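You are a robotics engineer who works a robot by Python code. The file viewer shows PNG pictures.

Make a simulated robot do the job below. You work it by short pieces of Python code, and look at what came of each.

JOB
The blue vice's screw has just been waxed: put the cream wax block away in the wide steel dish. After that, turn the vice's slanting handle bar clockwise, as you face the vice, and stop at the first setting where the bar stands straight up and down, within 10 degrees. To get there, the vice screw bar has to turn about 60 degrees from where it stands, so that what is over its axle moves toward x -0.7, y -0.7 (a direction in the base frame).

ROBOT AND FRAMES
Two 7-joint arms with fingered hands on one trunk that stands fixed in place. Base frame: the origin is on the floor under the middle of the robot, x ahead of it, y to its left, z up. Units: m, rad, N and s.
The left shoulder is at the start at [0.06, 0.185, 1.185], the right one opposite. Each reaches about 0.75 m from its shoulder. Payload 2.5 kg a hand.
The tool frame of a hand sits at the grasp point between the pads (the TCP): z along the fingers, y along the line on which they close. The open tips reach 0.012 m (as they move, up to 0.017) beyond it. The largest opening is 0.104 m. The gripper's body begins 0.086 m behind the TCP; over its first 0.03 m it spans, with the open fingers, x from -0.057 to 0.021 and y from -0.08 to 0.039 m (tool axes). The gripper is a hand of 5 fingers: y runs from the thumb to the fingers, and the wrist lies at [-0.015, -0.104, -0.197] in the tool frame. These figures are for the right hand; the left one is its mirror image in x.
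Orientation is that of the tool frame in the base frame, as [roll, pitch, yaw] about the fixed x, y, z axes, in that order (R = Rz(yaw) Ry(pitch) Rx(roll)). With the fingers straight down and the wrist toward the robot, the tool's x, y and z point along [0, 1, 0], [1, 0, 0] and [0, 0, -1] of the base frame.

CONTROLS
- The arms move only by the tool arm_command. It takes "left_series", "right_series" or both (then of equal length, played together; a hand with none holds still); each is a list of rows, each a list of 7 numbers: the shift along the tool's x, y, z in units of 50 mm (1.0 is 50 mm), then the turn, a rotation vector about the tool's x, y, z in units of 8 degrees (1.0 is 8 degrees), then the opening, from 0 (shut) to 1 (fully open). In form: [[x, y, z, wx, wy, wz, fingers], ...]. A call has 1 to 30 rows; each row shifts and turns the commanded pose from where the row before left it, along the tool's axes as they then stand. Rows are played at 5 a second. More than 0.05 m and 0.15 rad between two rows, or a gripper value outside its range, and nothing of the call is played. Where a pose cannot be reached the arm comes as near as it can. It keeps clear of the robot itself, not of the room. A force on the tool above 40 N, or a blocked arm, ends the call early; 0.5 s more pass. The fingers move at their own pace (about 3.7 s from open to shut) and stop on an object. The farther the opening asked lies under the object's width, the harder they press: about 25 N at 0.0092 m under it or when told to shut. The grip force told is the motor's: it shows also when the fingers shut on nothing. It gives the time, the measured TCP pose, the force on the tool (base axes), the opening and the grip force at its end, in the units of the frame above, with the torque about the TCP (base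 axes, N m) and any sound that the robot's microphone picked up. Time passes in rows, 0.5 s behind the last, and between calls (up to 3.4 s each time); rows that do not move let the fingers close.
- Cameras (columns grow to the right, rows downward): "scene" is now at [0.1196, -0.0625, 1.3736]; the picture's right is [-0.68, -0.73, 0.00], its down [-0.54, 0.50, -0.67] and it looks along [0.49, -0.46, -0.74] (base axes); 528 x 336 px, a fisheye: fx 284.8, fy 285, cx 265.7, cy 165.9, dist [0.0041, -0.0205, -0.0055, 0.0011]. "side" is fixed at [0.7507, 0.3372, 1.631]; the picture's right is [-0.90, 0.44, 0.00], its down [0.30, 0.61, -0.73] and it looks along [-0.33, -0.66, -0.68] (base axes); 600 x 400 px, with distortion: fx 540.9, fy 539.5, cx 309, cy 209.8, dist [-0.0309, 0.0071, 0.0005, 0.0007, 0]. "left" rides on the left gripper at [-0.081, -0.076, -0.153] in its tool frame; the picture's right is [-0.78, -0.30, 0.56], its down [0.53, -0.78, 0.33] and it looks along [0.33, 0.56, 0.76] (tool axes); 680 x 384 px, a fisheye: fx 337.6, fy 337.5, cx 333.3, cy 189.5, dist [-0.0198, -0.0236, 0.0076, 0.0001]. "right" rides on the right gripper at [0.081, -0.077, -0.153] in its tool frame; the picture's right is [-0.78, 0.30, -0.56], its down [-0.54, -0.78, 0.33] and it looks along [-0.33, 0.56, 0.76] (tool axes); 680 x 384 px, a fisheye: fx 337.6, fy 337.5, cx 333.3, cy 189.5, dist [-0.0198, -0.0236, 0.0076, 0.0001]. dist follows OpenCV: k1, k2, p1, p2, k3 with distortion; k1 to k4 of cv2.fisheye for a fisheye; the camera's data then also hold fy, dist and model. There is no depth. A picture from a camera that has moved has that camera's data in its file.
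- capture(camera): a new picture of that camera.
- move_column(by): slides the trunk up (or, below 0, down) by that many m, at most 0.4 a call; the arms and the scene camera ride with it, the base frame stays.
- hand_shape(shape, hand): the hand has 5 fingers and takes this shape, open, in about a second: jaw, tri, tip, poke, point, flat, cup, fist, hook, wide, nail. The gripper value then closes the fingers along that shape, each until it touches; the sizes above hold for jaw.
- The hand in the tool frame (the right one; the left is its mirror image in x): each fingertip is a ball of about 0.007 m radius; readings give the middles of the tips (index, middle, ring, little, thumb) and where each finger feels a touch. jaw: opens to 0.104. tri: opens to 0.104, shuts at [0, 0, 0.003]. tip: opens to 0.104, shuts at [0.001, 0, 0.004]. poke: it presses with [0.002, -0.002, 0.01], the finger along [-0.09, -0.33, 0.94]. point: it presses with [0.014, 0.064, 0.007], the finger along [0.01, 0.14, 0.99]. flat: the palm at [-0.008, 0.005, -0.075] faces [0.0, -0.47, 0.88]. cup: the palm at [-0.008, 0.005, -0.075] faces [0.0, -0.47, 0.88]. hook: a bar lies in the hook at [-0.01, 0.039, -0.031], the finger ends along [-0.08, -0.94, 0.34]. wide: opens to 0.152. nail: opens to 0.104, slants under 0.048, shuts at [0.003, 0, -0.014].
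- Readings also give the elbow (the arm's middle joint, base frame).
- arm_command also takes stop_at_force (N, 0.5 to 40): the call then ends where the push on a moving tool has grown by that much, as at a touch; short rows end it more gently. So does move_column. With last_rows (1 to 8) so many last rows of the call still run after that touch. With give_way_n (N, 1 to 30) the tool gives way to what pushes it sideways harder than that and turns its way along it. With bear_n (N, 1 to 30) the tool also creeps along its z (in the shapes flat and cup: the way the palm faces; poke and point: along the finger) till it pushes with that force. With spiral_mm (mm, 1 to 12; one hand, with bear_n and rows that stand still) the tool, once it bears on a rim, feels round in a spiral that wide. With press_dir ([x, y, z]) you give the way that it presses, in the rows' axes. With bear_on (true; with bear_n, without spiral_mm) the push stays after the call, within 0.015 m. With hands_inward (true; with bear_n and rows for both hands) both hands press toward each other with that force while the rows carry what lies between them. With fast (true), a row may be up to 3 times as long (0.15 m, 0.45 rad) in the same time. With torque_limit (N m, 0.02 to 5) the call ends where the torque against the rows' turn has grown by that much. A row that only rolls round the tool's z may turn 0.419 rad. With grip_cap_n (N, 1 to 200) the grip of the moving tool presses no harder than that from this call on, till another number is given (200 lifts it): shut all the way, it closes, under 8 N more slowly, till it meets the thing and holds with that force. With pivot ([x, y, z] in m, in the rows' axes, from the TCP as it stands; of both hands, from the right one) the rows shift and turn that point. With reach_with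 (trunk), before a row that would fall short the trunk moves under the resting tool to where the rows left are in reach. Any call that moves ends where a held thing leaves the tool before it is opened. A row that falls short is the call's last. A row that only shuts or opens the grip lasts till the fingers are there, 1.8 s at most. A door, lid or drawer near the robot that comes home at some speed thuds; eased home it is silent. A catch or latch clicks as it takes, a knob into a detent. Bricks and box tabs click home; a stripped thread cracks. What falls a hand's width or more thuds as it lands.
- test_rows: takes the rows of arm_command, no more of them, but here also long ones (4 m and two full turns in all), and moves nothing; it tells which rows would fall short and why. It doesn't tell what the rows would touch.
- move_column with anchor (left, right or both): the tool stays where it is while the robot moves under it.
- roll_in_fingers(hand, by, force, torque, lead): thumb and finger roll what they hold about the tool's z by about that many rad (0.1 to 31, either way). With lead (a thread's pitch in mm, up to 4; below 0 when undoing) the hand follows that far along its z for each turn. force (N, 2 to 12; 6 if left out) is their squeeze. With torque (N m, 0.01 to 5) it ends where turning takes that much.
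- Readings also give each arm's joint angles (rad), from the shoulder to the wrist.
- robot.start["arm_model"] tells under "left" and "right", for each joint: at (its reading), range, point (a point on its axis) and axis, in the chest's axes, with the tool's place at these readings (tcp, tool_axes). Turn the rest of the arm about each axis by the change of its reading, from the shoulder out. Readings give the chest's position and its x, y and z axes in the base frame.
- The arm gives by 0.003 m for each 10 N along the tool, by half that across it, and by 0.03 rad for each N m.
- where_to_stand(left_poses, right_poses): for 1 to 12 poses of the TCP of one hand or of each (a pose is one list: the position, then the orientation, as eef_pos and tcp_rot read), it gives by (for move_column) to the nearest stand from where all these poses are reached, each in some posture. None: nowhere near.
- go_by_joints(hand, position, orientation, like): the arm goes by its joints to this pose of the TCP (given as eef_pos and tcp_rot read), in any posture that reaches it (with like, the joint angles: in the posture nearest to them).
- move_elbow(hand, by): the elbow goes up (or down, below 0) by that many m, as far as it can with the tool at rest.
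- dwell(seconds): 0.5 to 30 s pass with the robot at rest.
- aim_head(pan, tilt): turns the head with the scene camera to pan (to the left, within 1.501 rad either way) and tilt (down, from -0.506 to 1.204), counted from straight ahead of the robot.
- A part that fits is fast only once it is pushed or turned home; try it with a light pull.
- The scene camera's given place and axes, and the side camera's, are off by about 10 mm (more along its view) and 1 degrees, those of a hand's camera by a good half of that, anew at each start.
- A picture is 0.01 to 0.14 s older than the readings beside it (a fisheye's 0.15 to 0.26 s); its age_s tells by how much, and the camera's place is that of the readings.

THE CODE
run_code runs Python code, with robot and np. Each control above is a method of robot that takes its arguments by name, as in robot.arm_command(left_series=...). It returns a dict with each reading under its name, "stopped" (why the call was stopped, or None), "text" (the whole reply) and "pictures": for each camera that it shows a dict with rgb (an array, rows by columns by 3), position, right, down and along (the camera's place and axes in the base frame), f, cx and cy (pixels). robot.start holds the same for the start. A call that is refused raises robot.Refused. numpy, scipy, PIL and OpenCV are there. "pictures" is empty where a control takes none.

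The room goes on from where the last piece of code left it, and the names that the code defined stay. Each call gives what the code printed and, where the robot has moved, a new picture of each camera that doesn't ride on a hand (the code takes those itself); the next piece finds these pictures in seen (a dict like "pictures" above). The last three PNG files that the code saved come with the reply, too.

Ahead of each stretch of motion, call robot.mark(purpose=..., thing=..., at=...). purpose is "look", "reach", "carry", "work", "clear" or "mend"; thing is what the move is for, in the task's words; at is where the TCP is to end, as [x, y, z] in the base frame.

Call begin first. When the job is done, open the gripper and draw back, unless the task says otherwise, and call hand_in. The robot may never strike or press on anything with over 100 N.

Request:
begin()

```text
The code runs in /workdir/runs/start0.
clock: 0.0
left_eef_pos: [0.4716, 0.0903, 1.2877]
left_tcp_rot: [-3.139, 0.0, 1.574]
left_contact_force: [0.6, 1.2, -0.2]
left_wrist_torque: [0.02, 0.01, -0.01]
left_width: 0.1037
left_grip_force: 0.0
left_shape: jaw
left_fingertips: [[-0.0063, 0.0581, 0.0022], [0.0113, 0.0593, 0.0036], [0.0279, 0.0597, -0.0005], [0.0425, 0.0566, -0.0196], [0.0003, -0.0594, 0.0017]]
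left_joint angles: [2.145, 0.443, -1.234, 1.353, 1.438, -1.854, 0.881]
left_elbow: [0.2673, 0.2815, 1.3267]
right_eef_pos: [0.3525, -0.3527, 1.208]
right_tcp_rot: [3.141, -0.003, 1.569]
right_contact_force: [-0.2, 0.1, 0.9]
right_wrist_torque: [0.03, -0.03, -0.01]
right_width: 0.1037
right_grip_force: 0.1
right_shape: jaw
right_fingertips: [[0.0062, 0.0583, 0.0023], [-0.0106, 0.0583, 0.0035], [-0.0271, 0.0593, -0.0002], [-0.0429, 0.0567, -0.0189], [-0.0002, -0.0591, 0.0024]]
right_joint angles: [0.473, 1.937, 0.148, 1.888, 1.904, -1.426, 0.354]
right_elbow: [0.0323, -0.435, 1.282]
trunk travel left (down, up): [-0.74, 0.11]
chest position: [0.0041, -0.002, 1.185]
chest axes: [[1.0, -0.0002, -0.0029], [0.0002, 1.0, 0.0014], [0.0029, -0.0014, 1.0]]
head pan, tilt: [-0.747, 0.831]
at 0 s; pictures: scene, side
```

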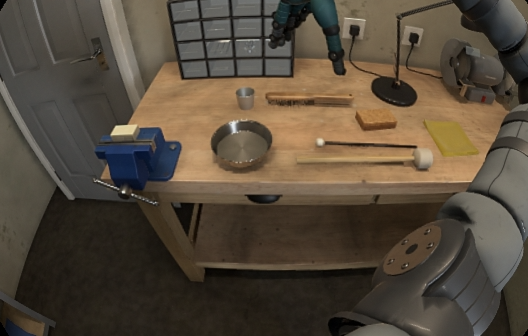

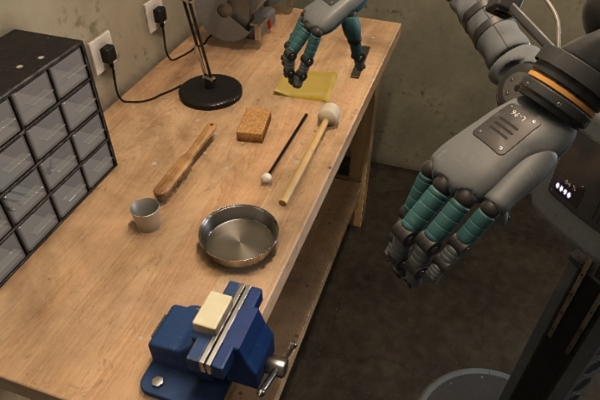

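```python
import numpy as np, cv2
from PIL import Image
print(robot.start.keys())
P={}
for c in ['scene','side','left','right']:
    r=robot.capture(camera=c)
    p=r['pictures'][c]; P[c]=p
    print(c,{k:v for k,v in p.items() if k!='rgb'})
def sv(p,name,s=2,box=None):
    im=p['rgb']
    if box: im=im[box[1]:box[3],box[0]:box[2]]
    im=cv2.resize(im,None,fx=s,fy=s,interpolation=cv2.INTER_CUBIC)
    Image.fromarray(im).save(name)
sv(P['scene'],'a.png',3);sv(P['side'],'b.png',3);sv(P['left'],'c.png',2)
print(robot.start['arm_model'])
```

```text
dict_keys(['stopped', 'text', 'clock', 'left_eef_pos', 'left_tcp_rot', 'left_contact_force', 'left_wrist_torque', 'left_width', 'left_grip_force', 'left_shape', 'left_fingertips', 'left_joint angles', 'left_elbow', 'right_eef_pos', 'right_tcp_rot', 'right_contact_force', 'right_wrist_torque', 'right_width', 'right_grip_force', 'right_shape', 'right_fingertips', 'right_joint angles', 'right_elbow', 'trunk travel left (down, up)', 'chest position', 'chest axes', 'head pan, tilt', 'pictures', 'arm_model'])
scene {'position': array([ 0.1196, -0.0625,  1.3736]), 'right': array([-0.679 , -0.7341,  0.001 ]), 'down': array([-0.544 ,  0.5023, -0.6721]), 'along': array([ 0.4929, -0.4569, -0.7404]), 'f': 284.8, 'cx': 265.7, 'cy': 165.9, 'fy': 285.0, 'dist': array([ 0.0041, -0.0205, -0.0055,  0.0011]), 'model': 'fisheye', 'age_s': 0.209}
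side {'position': array([0.7507, 0.3372, 1.631 ]), 'right': array([-0.8958,  0.4445,  0.    ]), 'down': array([ 0.3017,  0.6081, -0.7343]), 'along': array([-0.3264, -0.6578, -0.6788]), 'f': 540.9, 'cx': 309.0, 'cy': 209.8, 'fy': 539.5, 'dist': array([-0.0309,  0.0071,  0.0005,  0.0007,  0.    ]), 'model': 'radial', 'age_s': 0.091}
left {'position': array([0.3937, 0.0081, 1.44  ]), 'right': array([-0.2968, -0.7773, -0.5546]), 'down': array([-0.7781,  0.5336, -0.3314]), 'along': array([ 0.5535,  0.3332, -0.7633]), 'f': 337.6, 'cx': 333.3, 'cy': 189.5, 'fy': 337.5, 'dist': array([-0.0198, -0.0236,  0.0076,  0.0001]), 'model': 'fisheye', 'age_s': 0.182}
right {'position': array([ 0.2767, -0.2721,  1.3585]), 'right': array([ 0.295 , -0.7776,  0.5552]), 'down': array([-0.7773, -0.5333, -0.3338]), 'along': array([ 0.5557, -0.333 , -0.7618]), 'f': 337.6, 'cx': 333.3, 'cy': 189.5, 'fy': 337.5, 'dist': array([-0.0198, -0.0236,  0.0076,  0.0001]), 'model': 'fisheye', 'age_s': 0.159}
{'left': {'at': [2.14588, 0.44296, -1.23447, 1.35298, 1.43745, -1.85319, 0.88191], 'range': [[-1.15192, 2.96706], [-0.40143, 2.56563], [-2.56563, 2.56563], [0.03491, 2.51327], [-2.86234, 2.86234], [-2.00713, 2.00713], [-3.00197, 3.00197]], 'point': [[0.0566, 0.1264, 0.0], [0.0566, 0.1866, -0.0001], [0.1179, 0.2214, 0.0398], [0.2641, 0.2855, 0.143], [0.3042, 0.2372, 0.1988], [0.3594, 0.109, 0.3017], [0.3926, 0.1089, 0.2579]], 'axis': [[0.0, -1.0, 0.0014], [-0.5463, 0.0011, 0.8376], [-0.7568, -0.4292, -0.493], [0.6341, -0.2992, -0.713], [-0.3183, 0.7393, -0.5934], [-0.6141, -0.6377, -0.4651], [-0.6049, 0.0018, 0.7963]], 'slides': [False, False, False, False, False, False, False], 'tcp': [0.4646, 0.0935, 0.1049], 'tool_axes': [[-0.001, 1.0, -0.003], [1.0, 0.001, 0.0039], [0.0039, -0.003, -1.0]]}, 'right':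 {'at': [0.47368, 1.93766, 0.14888, 1.88914, 1.90398, -1.42646, 0.35448], 'range': [[-1.15192, 2.96706], [-0.40143, 2.56563], [-2.56563, 2.56563], [0.03491, 2.51327], [-2.86234, 2.86234], [-2.00713, 2.00713], [-3.00197, 3.00197]], 'point': [[0.0566, -0.1232, 0.0003], [0.0566, -0.1834, 0.0004], [0.0433, -0.259, 0.0263], [0.0285, -0.4342, 0.0983], [0.0978, -0.4236, 0.1445], [0.241, -0.3641, 0.2221], [0.2743, -0.3642, 0.1784]], 'axis': [[0.0, -1.0, 0.0014], [-0.8886, -0.0006, -0.4587], [-0.1646, -0.933, 0.3201], [-0.5552, 0.3558, 0.7517], [0.8258, 0.3433, 0.4474], [0.275, -0.9378, 0.212], [0.6061, -0.0021, -0.7954]], 'slides': [False, False, False, False, False, False, False], 'tcp': [0.3465, -0.3495, 0.0254], 'tool_axes': [[0.0012, 1.0, -0.0017], [1.0, -0.0012, 0.0053], [0.0053, -0.0017, -1.0]]}}
at 0 s; pictures: a.png, b.png, c.png
```

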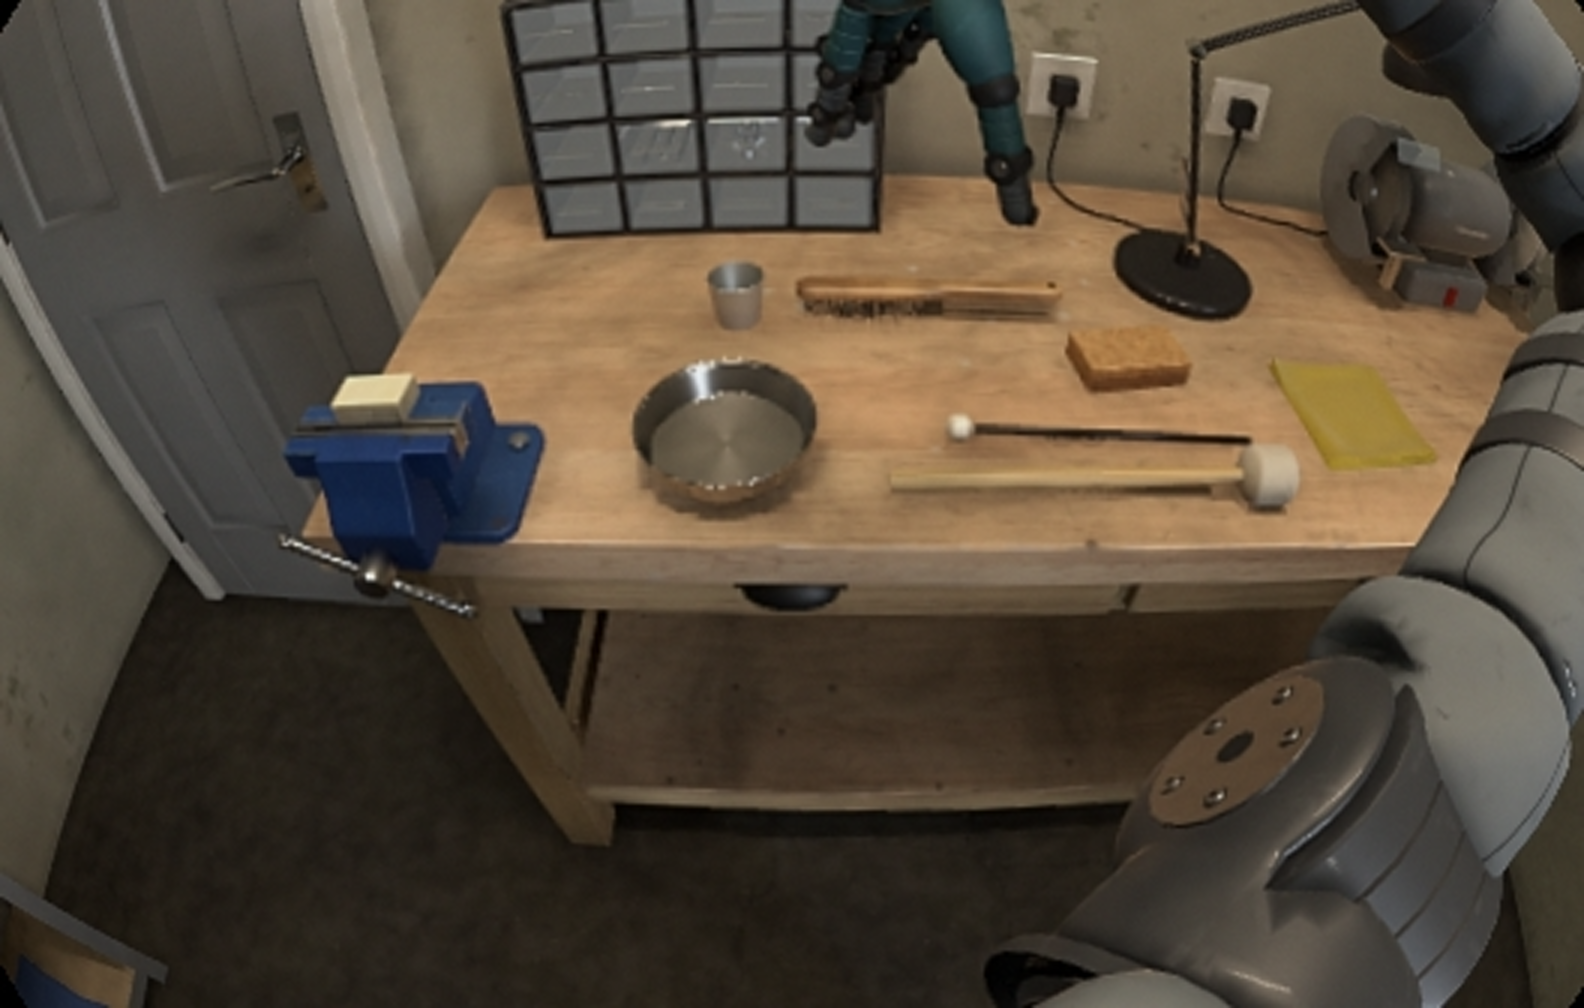

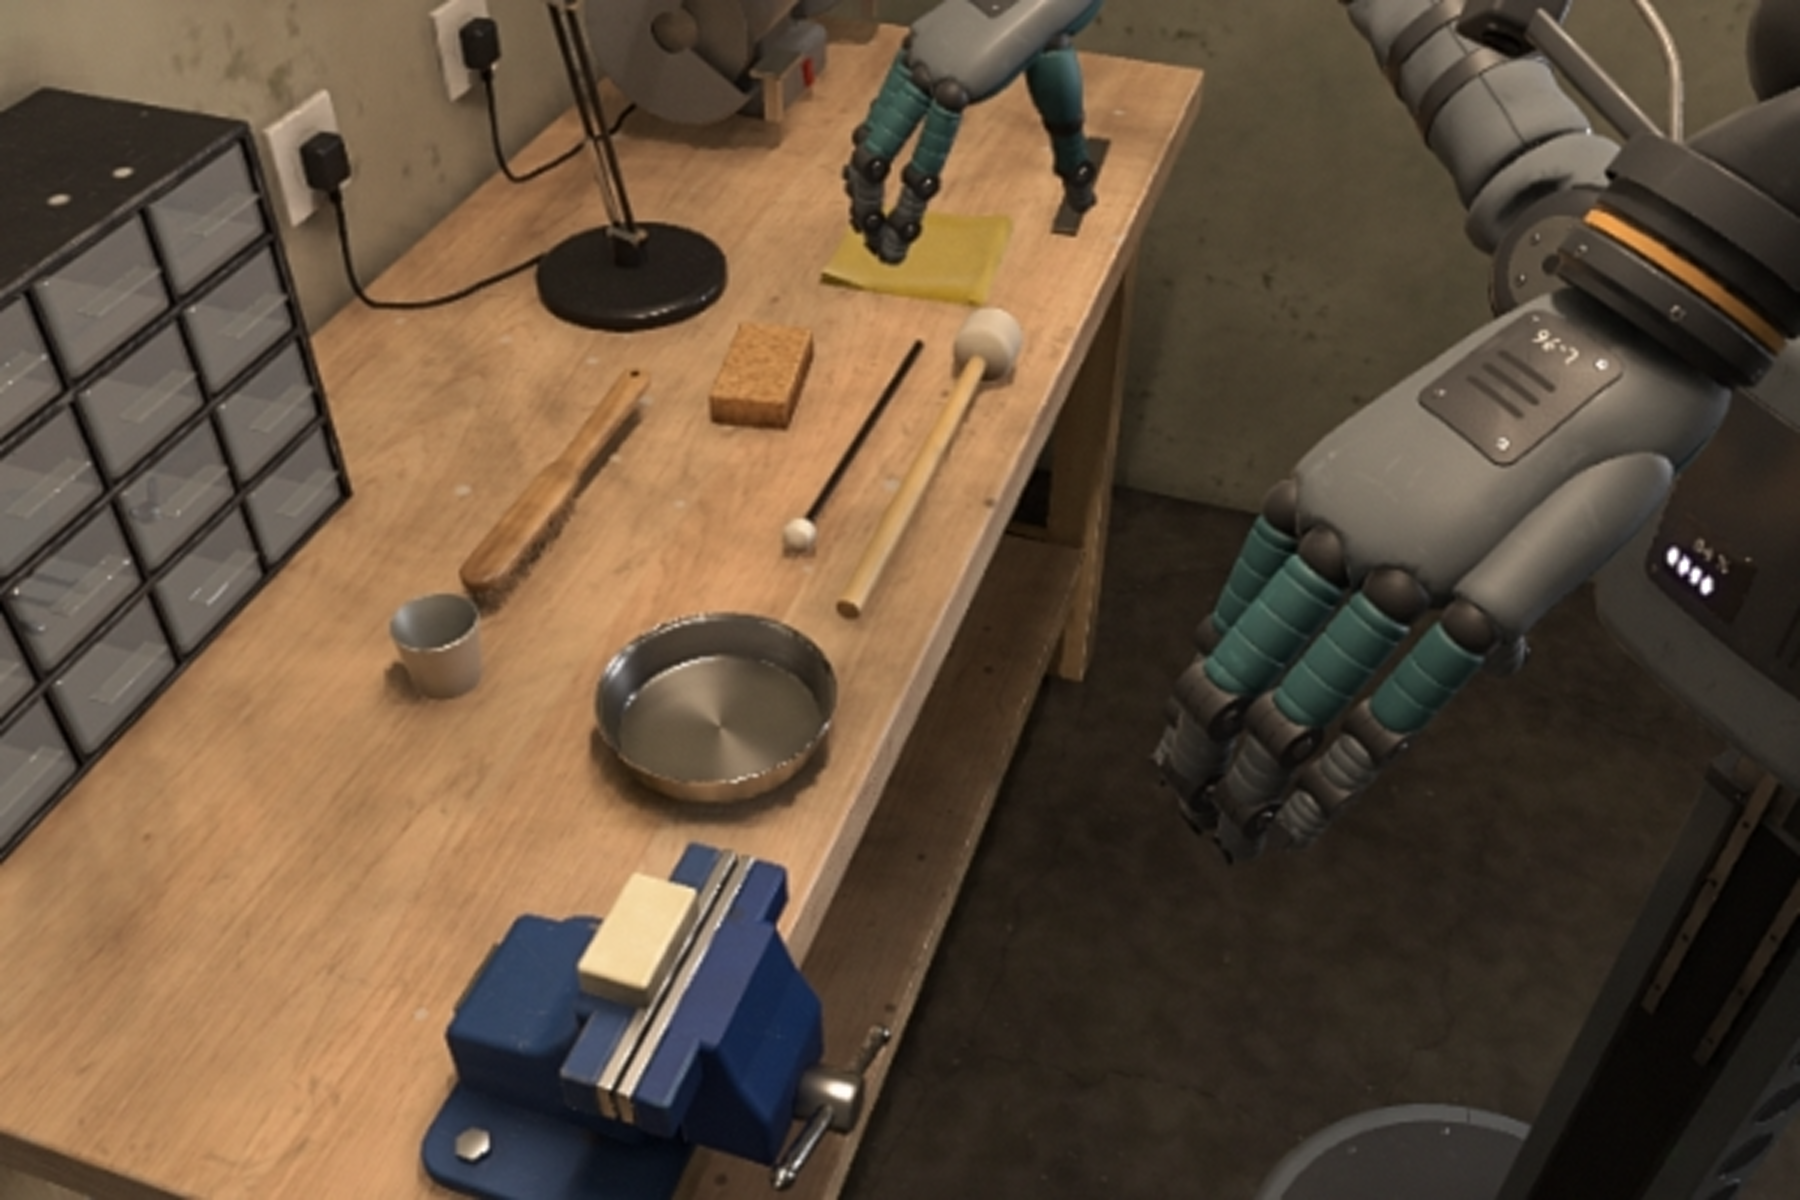

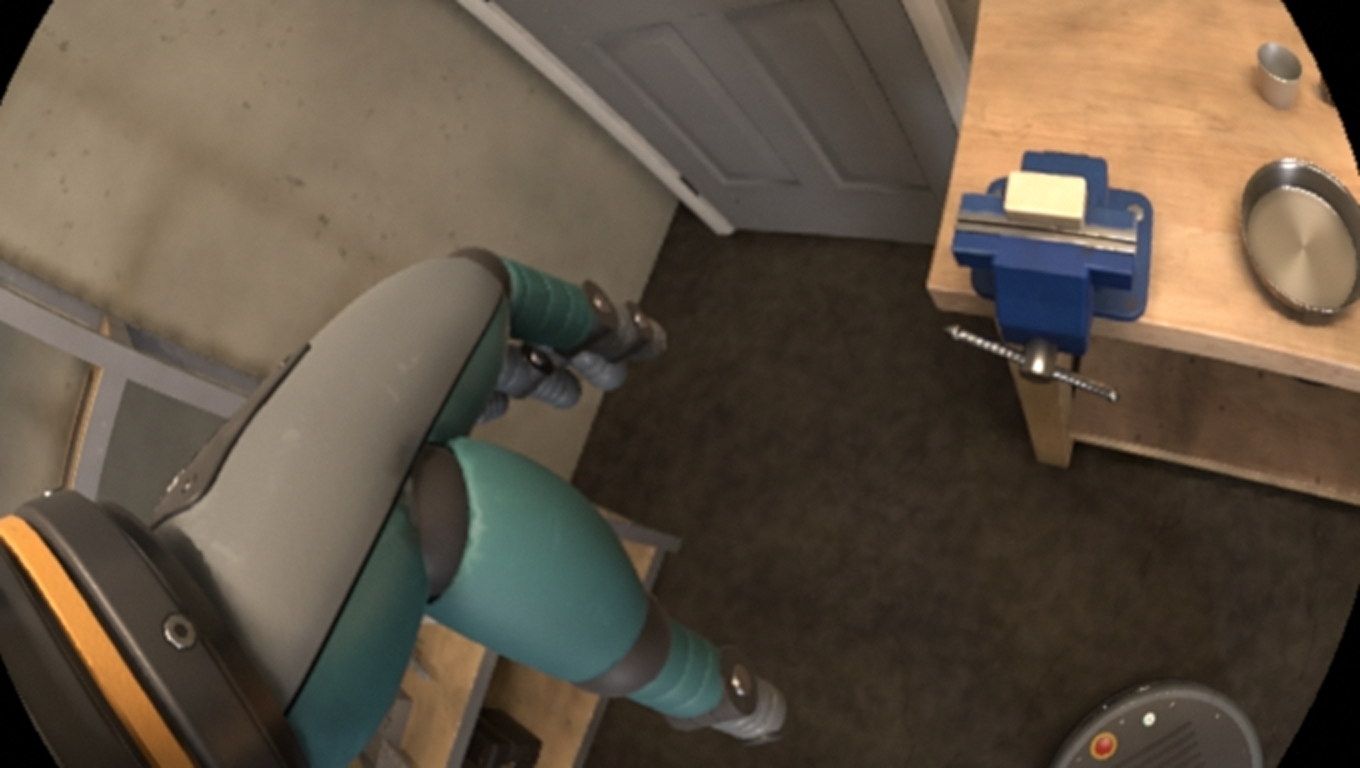

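```python
def svg(p,name,s,box,step=10):
    im=p['rgb'][box[1]:box[3],box[0]:box[2]]
    im=cv2.resize(im,None,fx=s,fy=s,interpolation=cv2.INTER_CUBIC).copy()
    for x in range((box[0]+step-1)//step*step,box[2],step):
        X=int((x-box[0]+.5)*s); cv2.line(im,(X,0),(X,8),(255,255,0),1); cv2.putText(im,str(x),(X-12,20),0,0.35,(255,255,0))
    for y in range((box[1]+step-1)//step*step,box[3],step):
        Y=int((y-box[1]+.5)*s); cv2.line(im,(0,Y),(8,Y),(255,255,0),1); cv2.putText(im,str(y),(10,Y+4),0,0.35,(255,255,0))
    Image.fromarray(im).save(name)
svg(P['scene'],'a.png',10,(80,110,200,220))
svg(P['side'],'b.png',8,(170,270,320,400))
svg(P['left'],'c.png',8,(450,65,600,215))
```

```text
at 0 s; pictures: a.png, b.png, c.png
```

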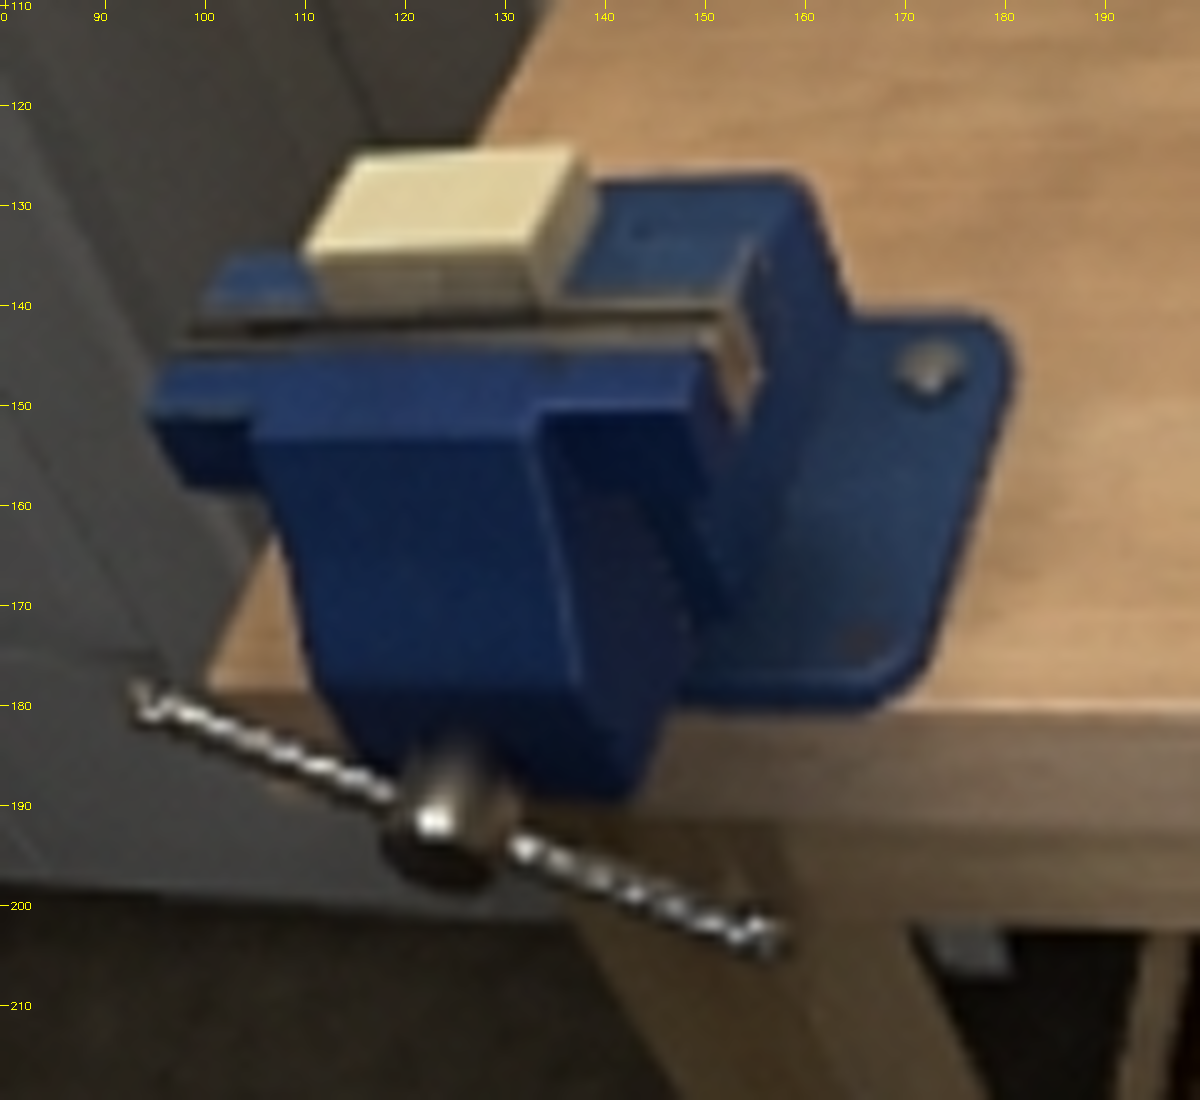

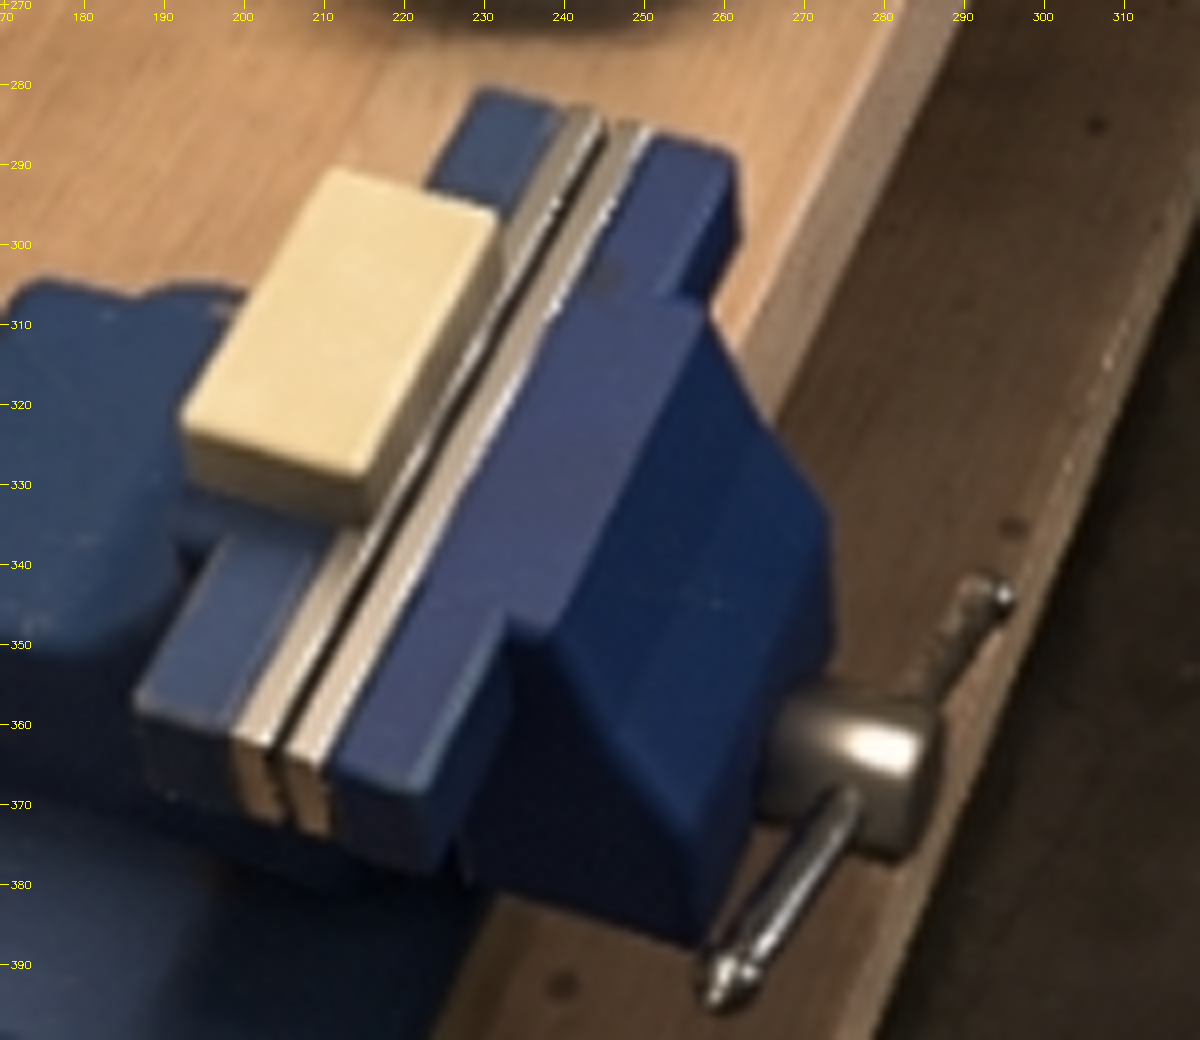

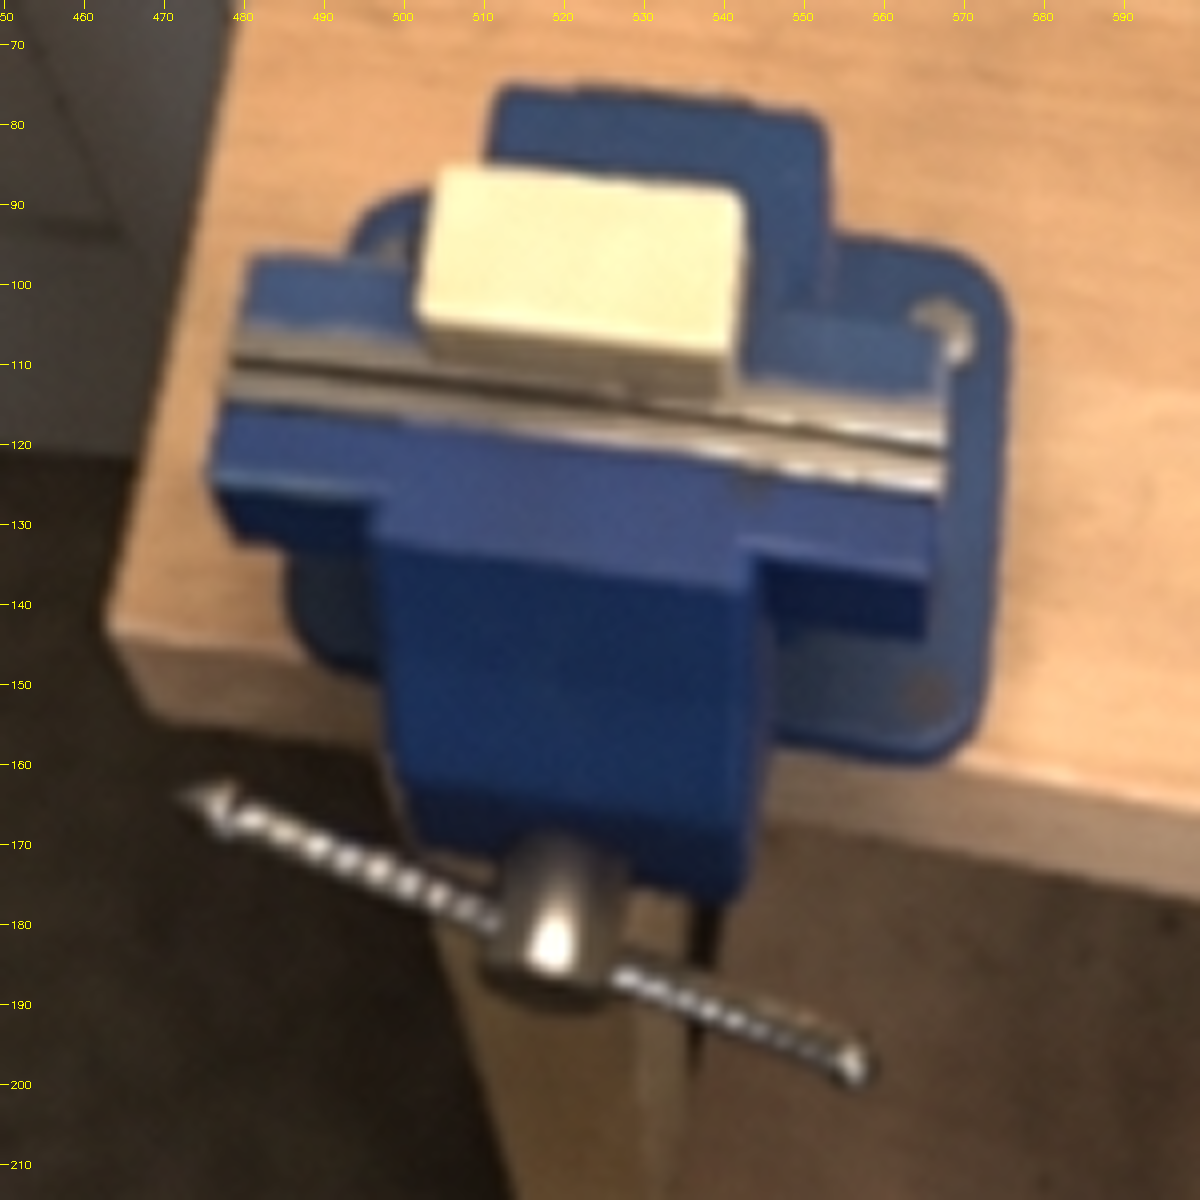

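```python
sv(P['right'],'d.png',2)
```

```text
at 0 s; pictures: d.png
```

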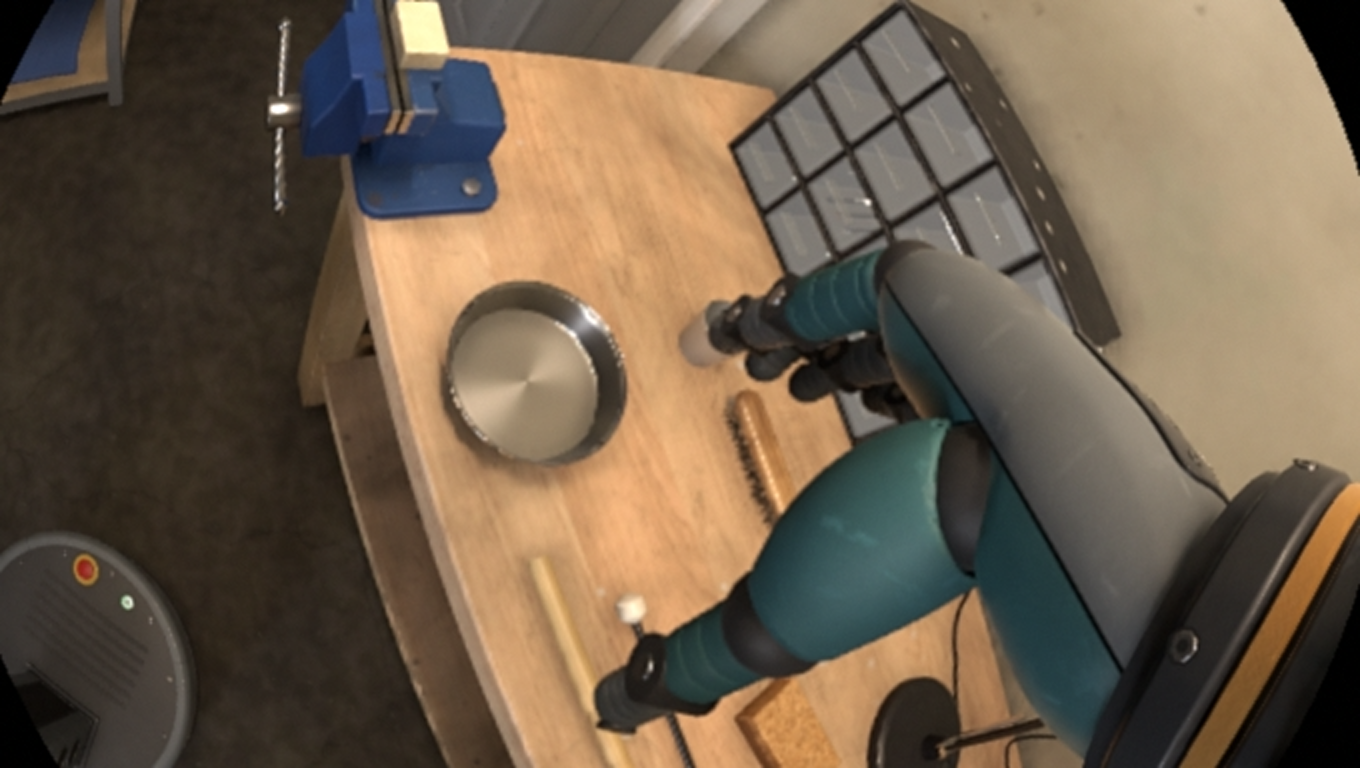

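```python
svg(P['right'],'a.png',8,(120,0,270,120))
svg(P['side'],'b.png',8,(120,185,290,280))
svg(P['scene'],'c.png',10,(200,80,340,180))
```

```text
at 0 s; pictures: a.png, b.png, c.png
```

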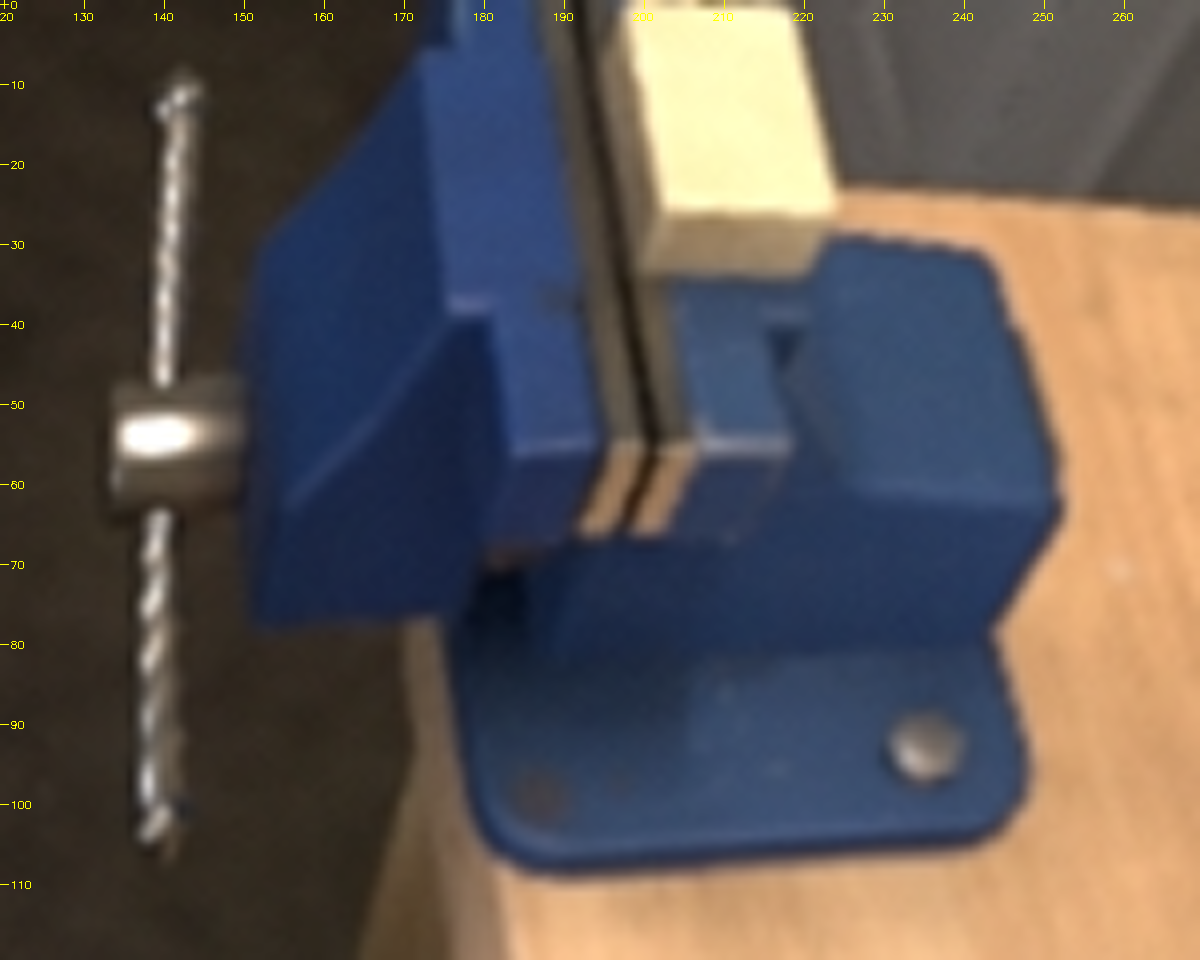

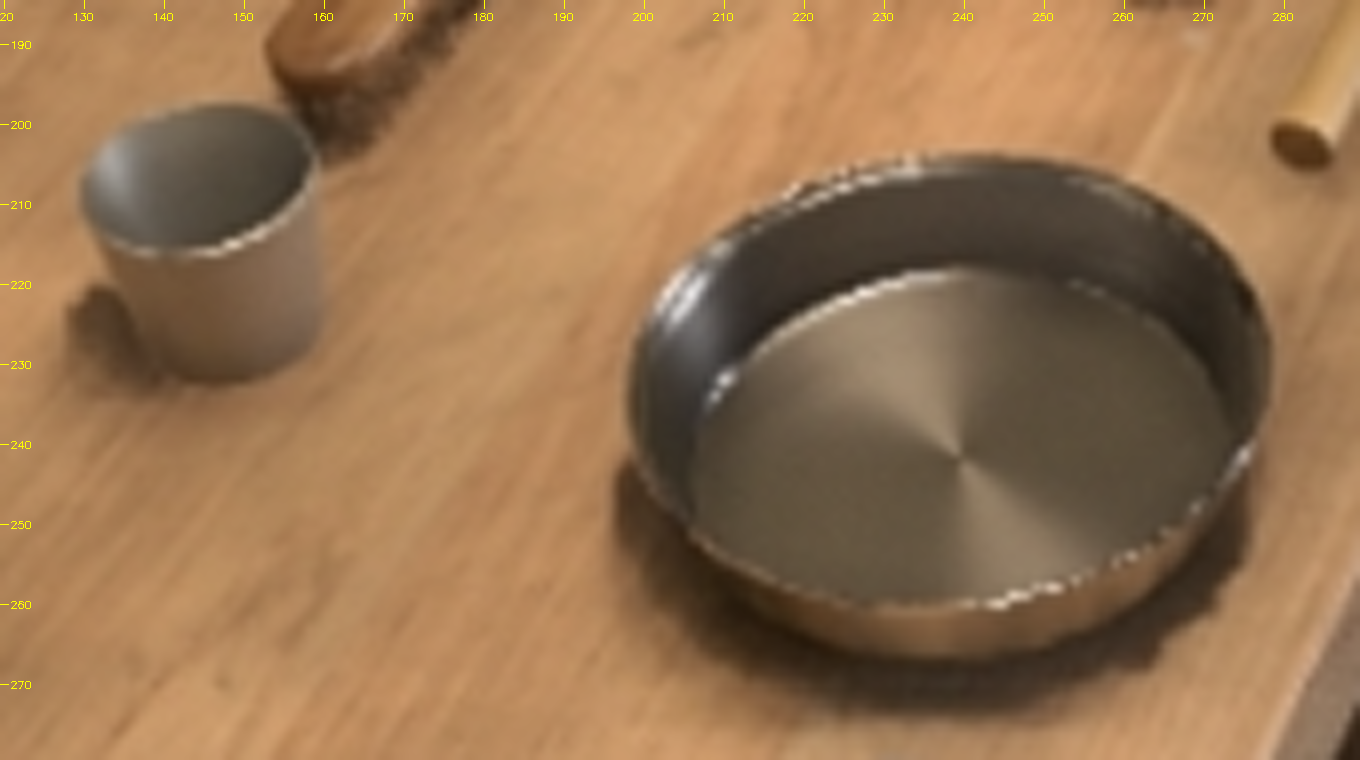

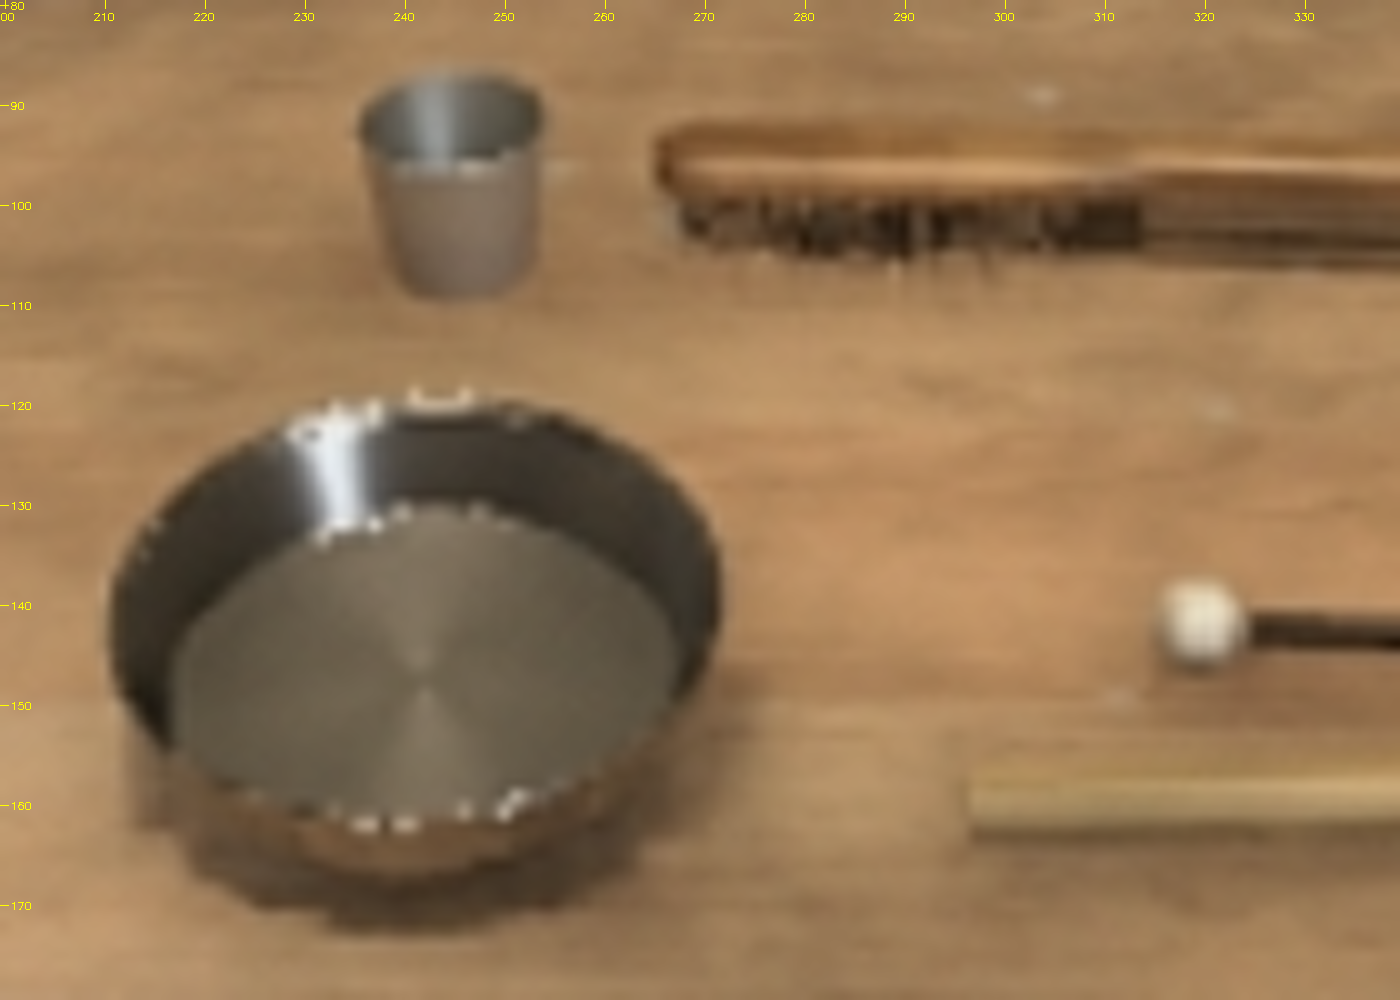

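```python
from scipy.spatial.transform import Rotation as Ro
from scipy.optimize import least_squares
np.set_printoptions(precision=4,suppress=True,linewidth=160)
def camR(p):
    M=np.array([p['right'],p['down'],p['along']]).T
    u,s,v=np.linalg.svd(M); return u@v
def proj(p,X,d=np.zeros(6)):
    R=camR(p); pos=p['position']+R@d[:3]; R=R@Ro.from_rotvec(d[3:]).as_matrix()
    c=(np.atleast_2d(X)-pos)@R
    k=p['dist']
    if p['model']=='fisheye':
        r=np.hypot(c[:,0],c[:,1]); th=np.arctan2(r,c[:,2]); td=th*(1+k[0]*th**2+k[1]*th**4+k[2]*th**6+k[3]*th**8)
        x=td*c[:,0]/r; y=td*c[:,1]/r
    else:
        a=c[:,0]/c[:,2]; b=c[:,1]/c[:,2]; r2=a*a+b*b; f=1+k[0]*r2+k[1]*r2**2+k[4]*r2**3
        x=a*f+2*k[2]*a*b+k[3]*(r2+2*a*a); y=b*f+k[2]*(r2+2*b*b)+2*k[3]*a*b
    return np.stack([p['f']*x+p['cx'],p['fy']*y+p['cy']],1)
def Z(b,s): return lambda X,Y:(b[0]+X/s-.5,b[1]+Y/s-.5)
sc=Z((80,110),10); sd=Z((170,270),8); lf=Z((450,65),8); rt=Z((120,0),8); sc2=Z((200,80),10); sd2=Z((120,185),8); h2=Z((0,0),2); h3=Z((0,0),3)
obs={
'wFL':dict(scene=sc(303,253),side=sd(362,475),left=lf(417,315),right=rt(620,5)),
'wFR':dict(scene=sc(527,246),side=sd(499,210),left=lf(733,348),right=rt(661,210)),
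'wBR':dict(scene=sc(576,146),side=sd(332,165),left=lf(742,193),right=rt(837,212)),
'wBL':dict(scene=sc(353,156),side=sd(180,420),left=lf(438,166),right=rt(790,8)),
'wFRb':dict(scene=sc(545,308),left=lf(727,398),right=rt(642,274)),
'barL':dict(scene=sc(148,700),side=sd(730,980),left=lf(212,810),right=rt(178,98)),
'barR':dict(scene=sc(765,935),side=sd(988,598),left=lf(850,1062),right=rt(162,825)),
'bolt':dict(scene=sc(930,368),left=lf(942,330),right=rt(925,745)),
'jFL':dict(scene=sc(145,415),side=sd(422,790),left=lf(210,482)),
'jFR':dict(scene=sc(692,405),side=sd(735,155),left=lf(928,578),right=rt(512,450)),
'mFL':dict(scene=sc(252,438),side=sd(548,632),left=lf(375,535),right=rt(420,50)),
'mFR':dict(scene=sc(535,437),side=sd(705,308),left=lf(745,588),right=rt(450,305)),
'gL':dict(scene=sc(187,332),side=sd(277,748),left=lf(230,358)),
'gR':dict(scene=sc(722,316),side=sd(612,118),left=lf(947,455),right=rt(655,447)),
'corner':dict(scene=sc(203,688),left=lf(105,628)),
'dish':dict(scene=sc2(422,678),side=sd2(960,458),left=h2(1303,243),right=h2(529,381)),
'ball':dict(scene=sc2(1202,622),side=h3(799,534),right=h2(631,608)),
'cup':dict(scene=sc2(451,122),side=sd2(199,180),left=h2(1279,61)),
'stick':dict(scene=sc2(972,795),side=sd2(1302,145),right=h2(538,561)),
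'cab':dict(scene=h3(880,231),side=h3(351,495)),
'cabL':dict(scene=h3(545,238),right=h2(730,146)),
'hole':dict(scene=h3(1051,286),side=h3(634,374)),
'cloth':dict(scene=h3(1273,362),side=h3(823,274)),
}
sig={'scene':(.008,.012),'side':(.008,.012),'left':(.004,.007),'right':(.004,.007)}
def BA(obs,P,grp=lambda c:c.rstrip('0123456789')):
    names=list(obs); cams=['scene','side','left','right']
    def res(v):
        D={c:v[6*i:6*i+6] for i,c in enumerate(cams)}; X=v[24:].reshape(-1,3); r=[]
        for n,x in zip(names,X):
            for c,uv in obs[n].items(): r+=list((proj(P[c],x,D[grp(c)])[0]-uv)/0.6)
        for c in cams: r+=list(D[c][:3]/sig[c][0])+list(D[c][3:]/sig[c][1])
        return np.array(r)
    v0=np.r_[np.zeros(24),np.tile([.55,-.2,.9],len(names))]
    s=least_squares(res,v0); s=least_squares(res,s.x,loss='soft_l1',f_scale=2)
    D={c:s.x[6*i:6*i+6] for i,c in enumerate(cams)}; X=dict(zip(names,s.x[24:].reshape(-1,3)))
    C=np.linalg.inv(s.jac.T@s.jac); sdv=np.sqrt(np.diag(C))[24:].reshape(-1,3)
    for n,e in zip(names,sdv): print(n,X[n],e,{c:round(float(np.linalg.norm(proj(P[c],X[n],D[grp(c)])[0]-uv)),1) for c,uv in obs[n].items()})
    print(D); return X,D
X,D=BA(obs,P)
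b=X['barL']-X['barR']; print(b,np.linalg.norm(b),np.degrees(np.arcsin(b[2]/np.linalg.norm(b))),np.degrees(np.arctan2(b[1],b[0])),(X['barL']+X['barR'])/2)
for a,c in [('gL','gR'),('jFL','jFR'),('wFL','wFR'),('wBL','wBR'),('wBL','wFL'),('wBR','wFR')]:
    b=X[a]-X[c]; print(a,c,np.linalg.norm(b),np.degrees(np.arctan2(b[1],b[0])))
```

```text
wFL [ 0.6581 -0.1007  1.0248] [0.0049 0.0035 0.0058] {'scene': 0.4, 'side': 0.1, 'left': 0.4, 'right': 0.7}
wFR [ 0.6167 -0.1428  1.0252] [0.0046 0.0036 0.0058] {'scene': 0.3, 'side': 0.4, 'left': 0.3, 'right': 0.4}
wBR [ 0.6404 -0.1657  1.0258] [0.0048 0.0037 0.0058] {'scene': 0.4, 'side': 0.1, 'left': 0.2, 'right': 0.2}
wBL [ 0.6821 -0.1241  1.0258] [0.0051 0.0036 0.0058] {'scene': 0.4, 'side': 0.3, 'left': 0.3, 'right': 0.4}
wFRb [ 0.6193 -0.1423  1.0062] [0.0048 0.0036 0.0061] {'scene': 0.6, 'left': 0.2, 'right': 0.2}
barL [ 0.6297 -0.0201  0.9651] [0.0048 0.0036 0.0064] {'scene': 0.4, 'side': 0.3, 'left': 0.3, 'right': 0.2}
barR [ 0.5373 -0.1134  0.8887] [0.0044 0.0037 0.0074] {'scene': 0.1, 'side': 0.3, 'left': 0.5, 'right': 0.3}
bolt [ 0.6541 -0.2331  0.9019] [0.0056 0.0043 0.0078] {'scene': 0.1, 'left': 0.1, 'right': 0.1}
jFL [ 0.6674 -0.0528  1.004 ] [0.005  0.0036 0.006 ] {'scene': 0.1, 'side': 0.1, 'left': 0.1}
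jFR [ 0.569  -0.1515  1.0047] [0.0043 0.0036 0.006 ] {'scene': 0.7, 'side': 0.1, 'left': 0.2, 'right': 0.3}
mFL [ 0.638  -0.0714  1.0046] [0.0047 0.0035 0.006 ] {'scene': 0.1, 'side': 0.1, 'left': 0.3, 'right': 0.2}
mFR [ 0.5878 -0.1217  1.0047] [0.0044 0.0035 0.006 ] {'scene': 0.8, 'side': 0.1, 'left': 0.0, 'right': 0.5}
gL [ 0.6864 -0.0706  1.005 ] [0.0051 0.0036 0.006 ] {'scene': 0.1, 'side': 0.2, 'left': 0.3}
gR [ 0.5861 -0.1698  1.0057] [0.0044 0.0036 0.006 ] {'scene': 0.2, 'side': 0.3, 'left': 0.8, 'right': 0.6}
corner [ 0.7277 -0.0285  0.8779] [0.007  0.0041 0.009 ] {'scene': 0.1, 'left': 0.0}
dish [ 0.5314 -0.3625  0.8944] [0.0046 0.0052 0.0079] {'scene': 0.4, 'side': 0.7, 'left': 0.7, 'right': 0.2}
ball [ 0.408  -0.5158  0.8949] [0.0043 0.0075 0.0091] {'scene': 0.4, 'side': 0.2, 'right': 0.3}
cup [ 0.6712 -0.4946  0.9326] [0.0058 0.007  0.008 ] {'scene': 0.1, 'side': 0.2, 'left': 0.3}
stick [ 0.4086 -0.431   0.8906] [0.0041 0.0061 0.0087] {'scene': 0.7, 'side': 0.2, 'right': 0.4}
cab [ 0.6867 -0.7233  0.8848] [0.0067 0.0107 0.0099] {'scene': 0.2, 'side': 0.1}
cabL [ 0.9652 -0.4401  0.8866] [0.0186 0.0085 0.0134] {'scene': 0.1, 'right': 0.1}
hole [ 0.4567 -0.7243  0.9231] [0.005  0.0108 0.0097] {'scene': 0.3, 'side': 0.2}
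cloth [ 0.2397 -0.8483  0.8922] [0.0055 0.0147 0.012 ] {'scene': 0.0, 'side': 0.0}
{'scene': array([-0.0022, -0.0042, -0.0103,  0.    ,  0.0014,  0.0208]), 'side': array([ 0.0072, -0.0057,  0.0024,  0.0048,  0.0115,  0.0036]), 'left': array([-0.0017, -0.0038,  0.0045,  0.0016, -0.0006, -0.0034]), 'right': array([-0.001 ,  0.0042,  0.0001,  0.0015, -0.0026, -0.0086])}
[0.0924 0.0933 0.0764] 0.1519165062213858 30.197790795586975 45.25934363424126 [ 0.5835 -0.0668  0.9269]
gL gR 0.14103026186311524 44.71128941592482
jFL jFR 0.13940288569802708 45.09401559028539
wFL wFR 0.05896437445558306 45.47759756858782
wBL wBR 0.058877625437176055 44.927073375345756
wBL wFL 0.03354639706966433 -44.29924071870183
wBR wFR 0.032971567767716016 -44.14245689215326
at 0 s; pictures: none, as the robot has not moved
```

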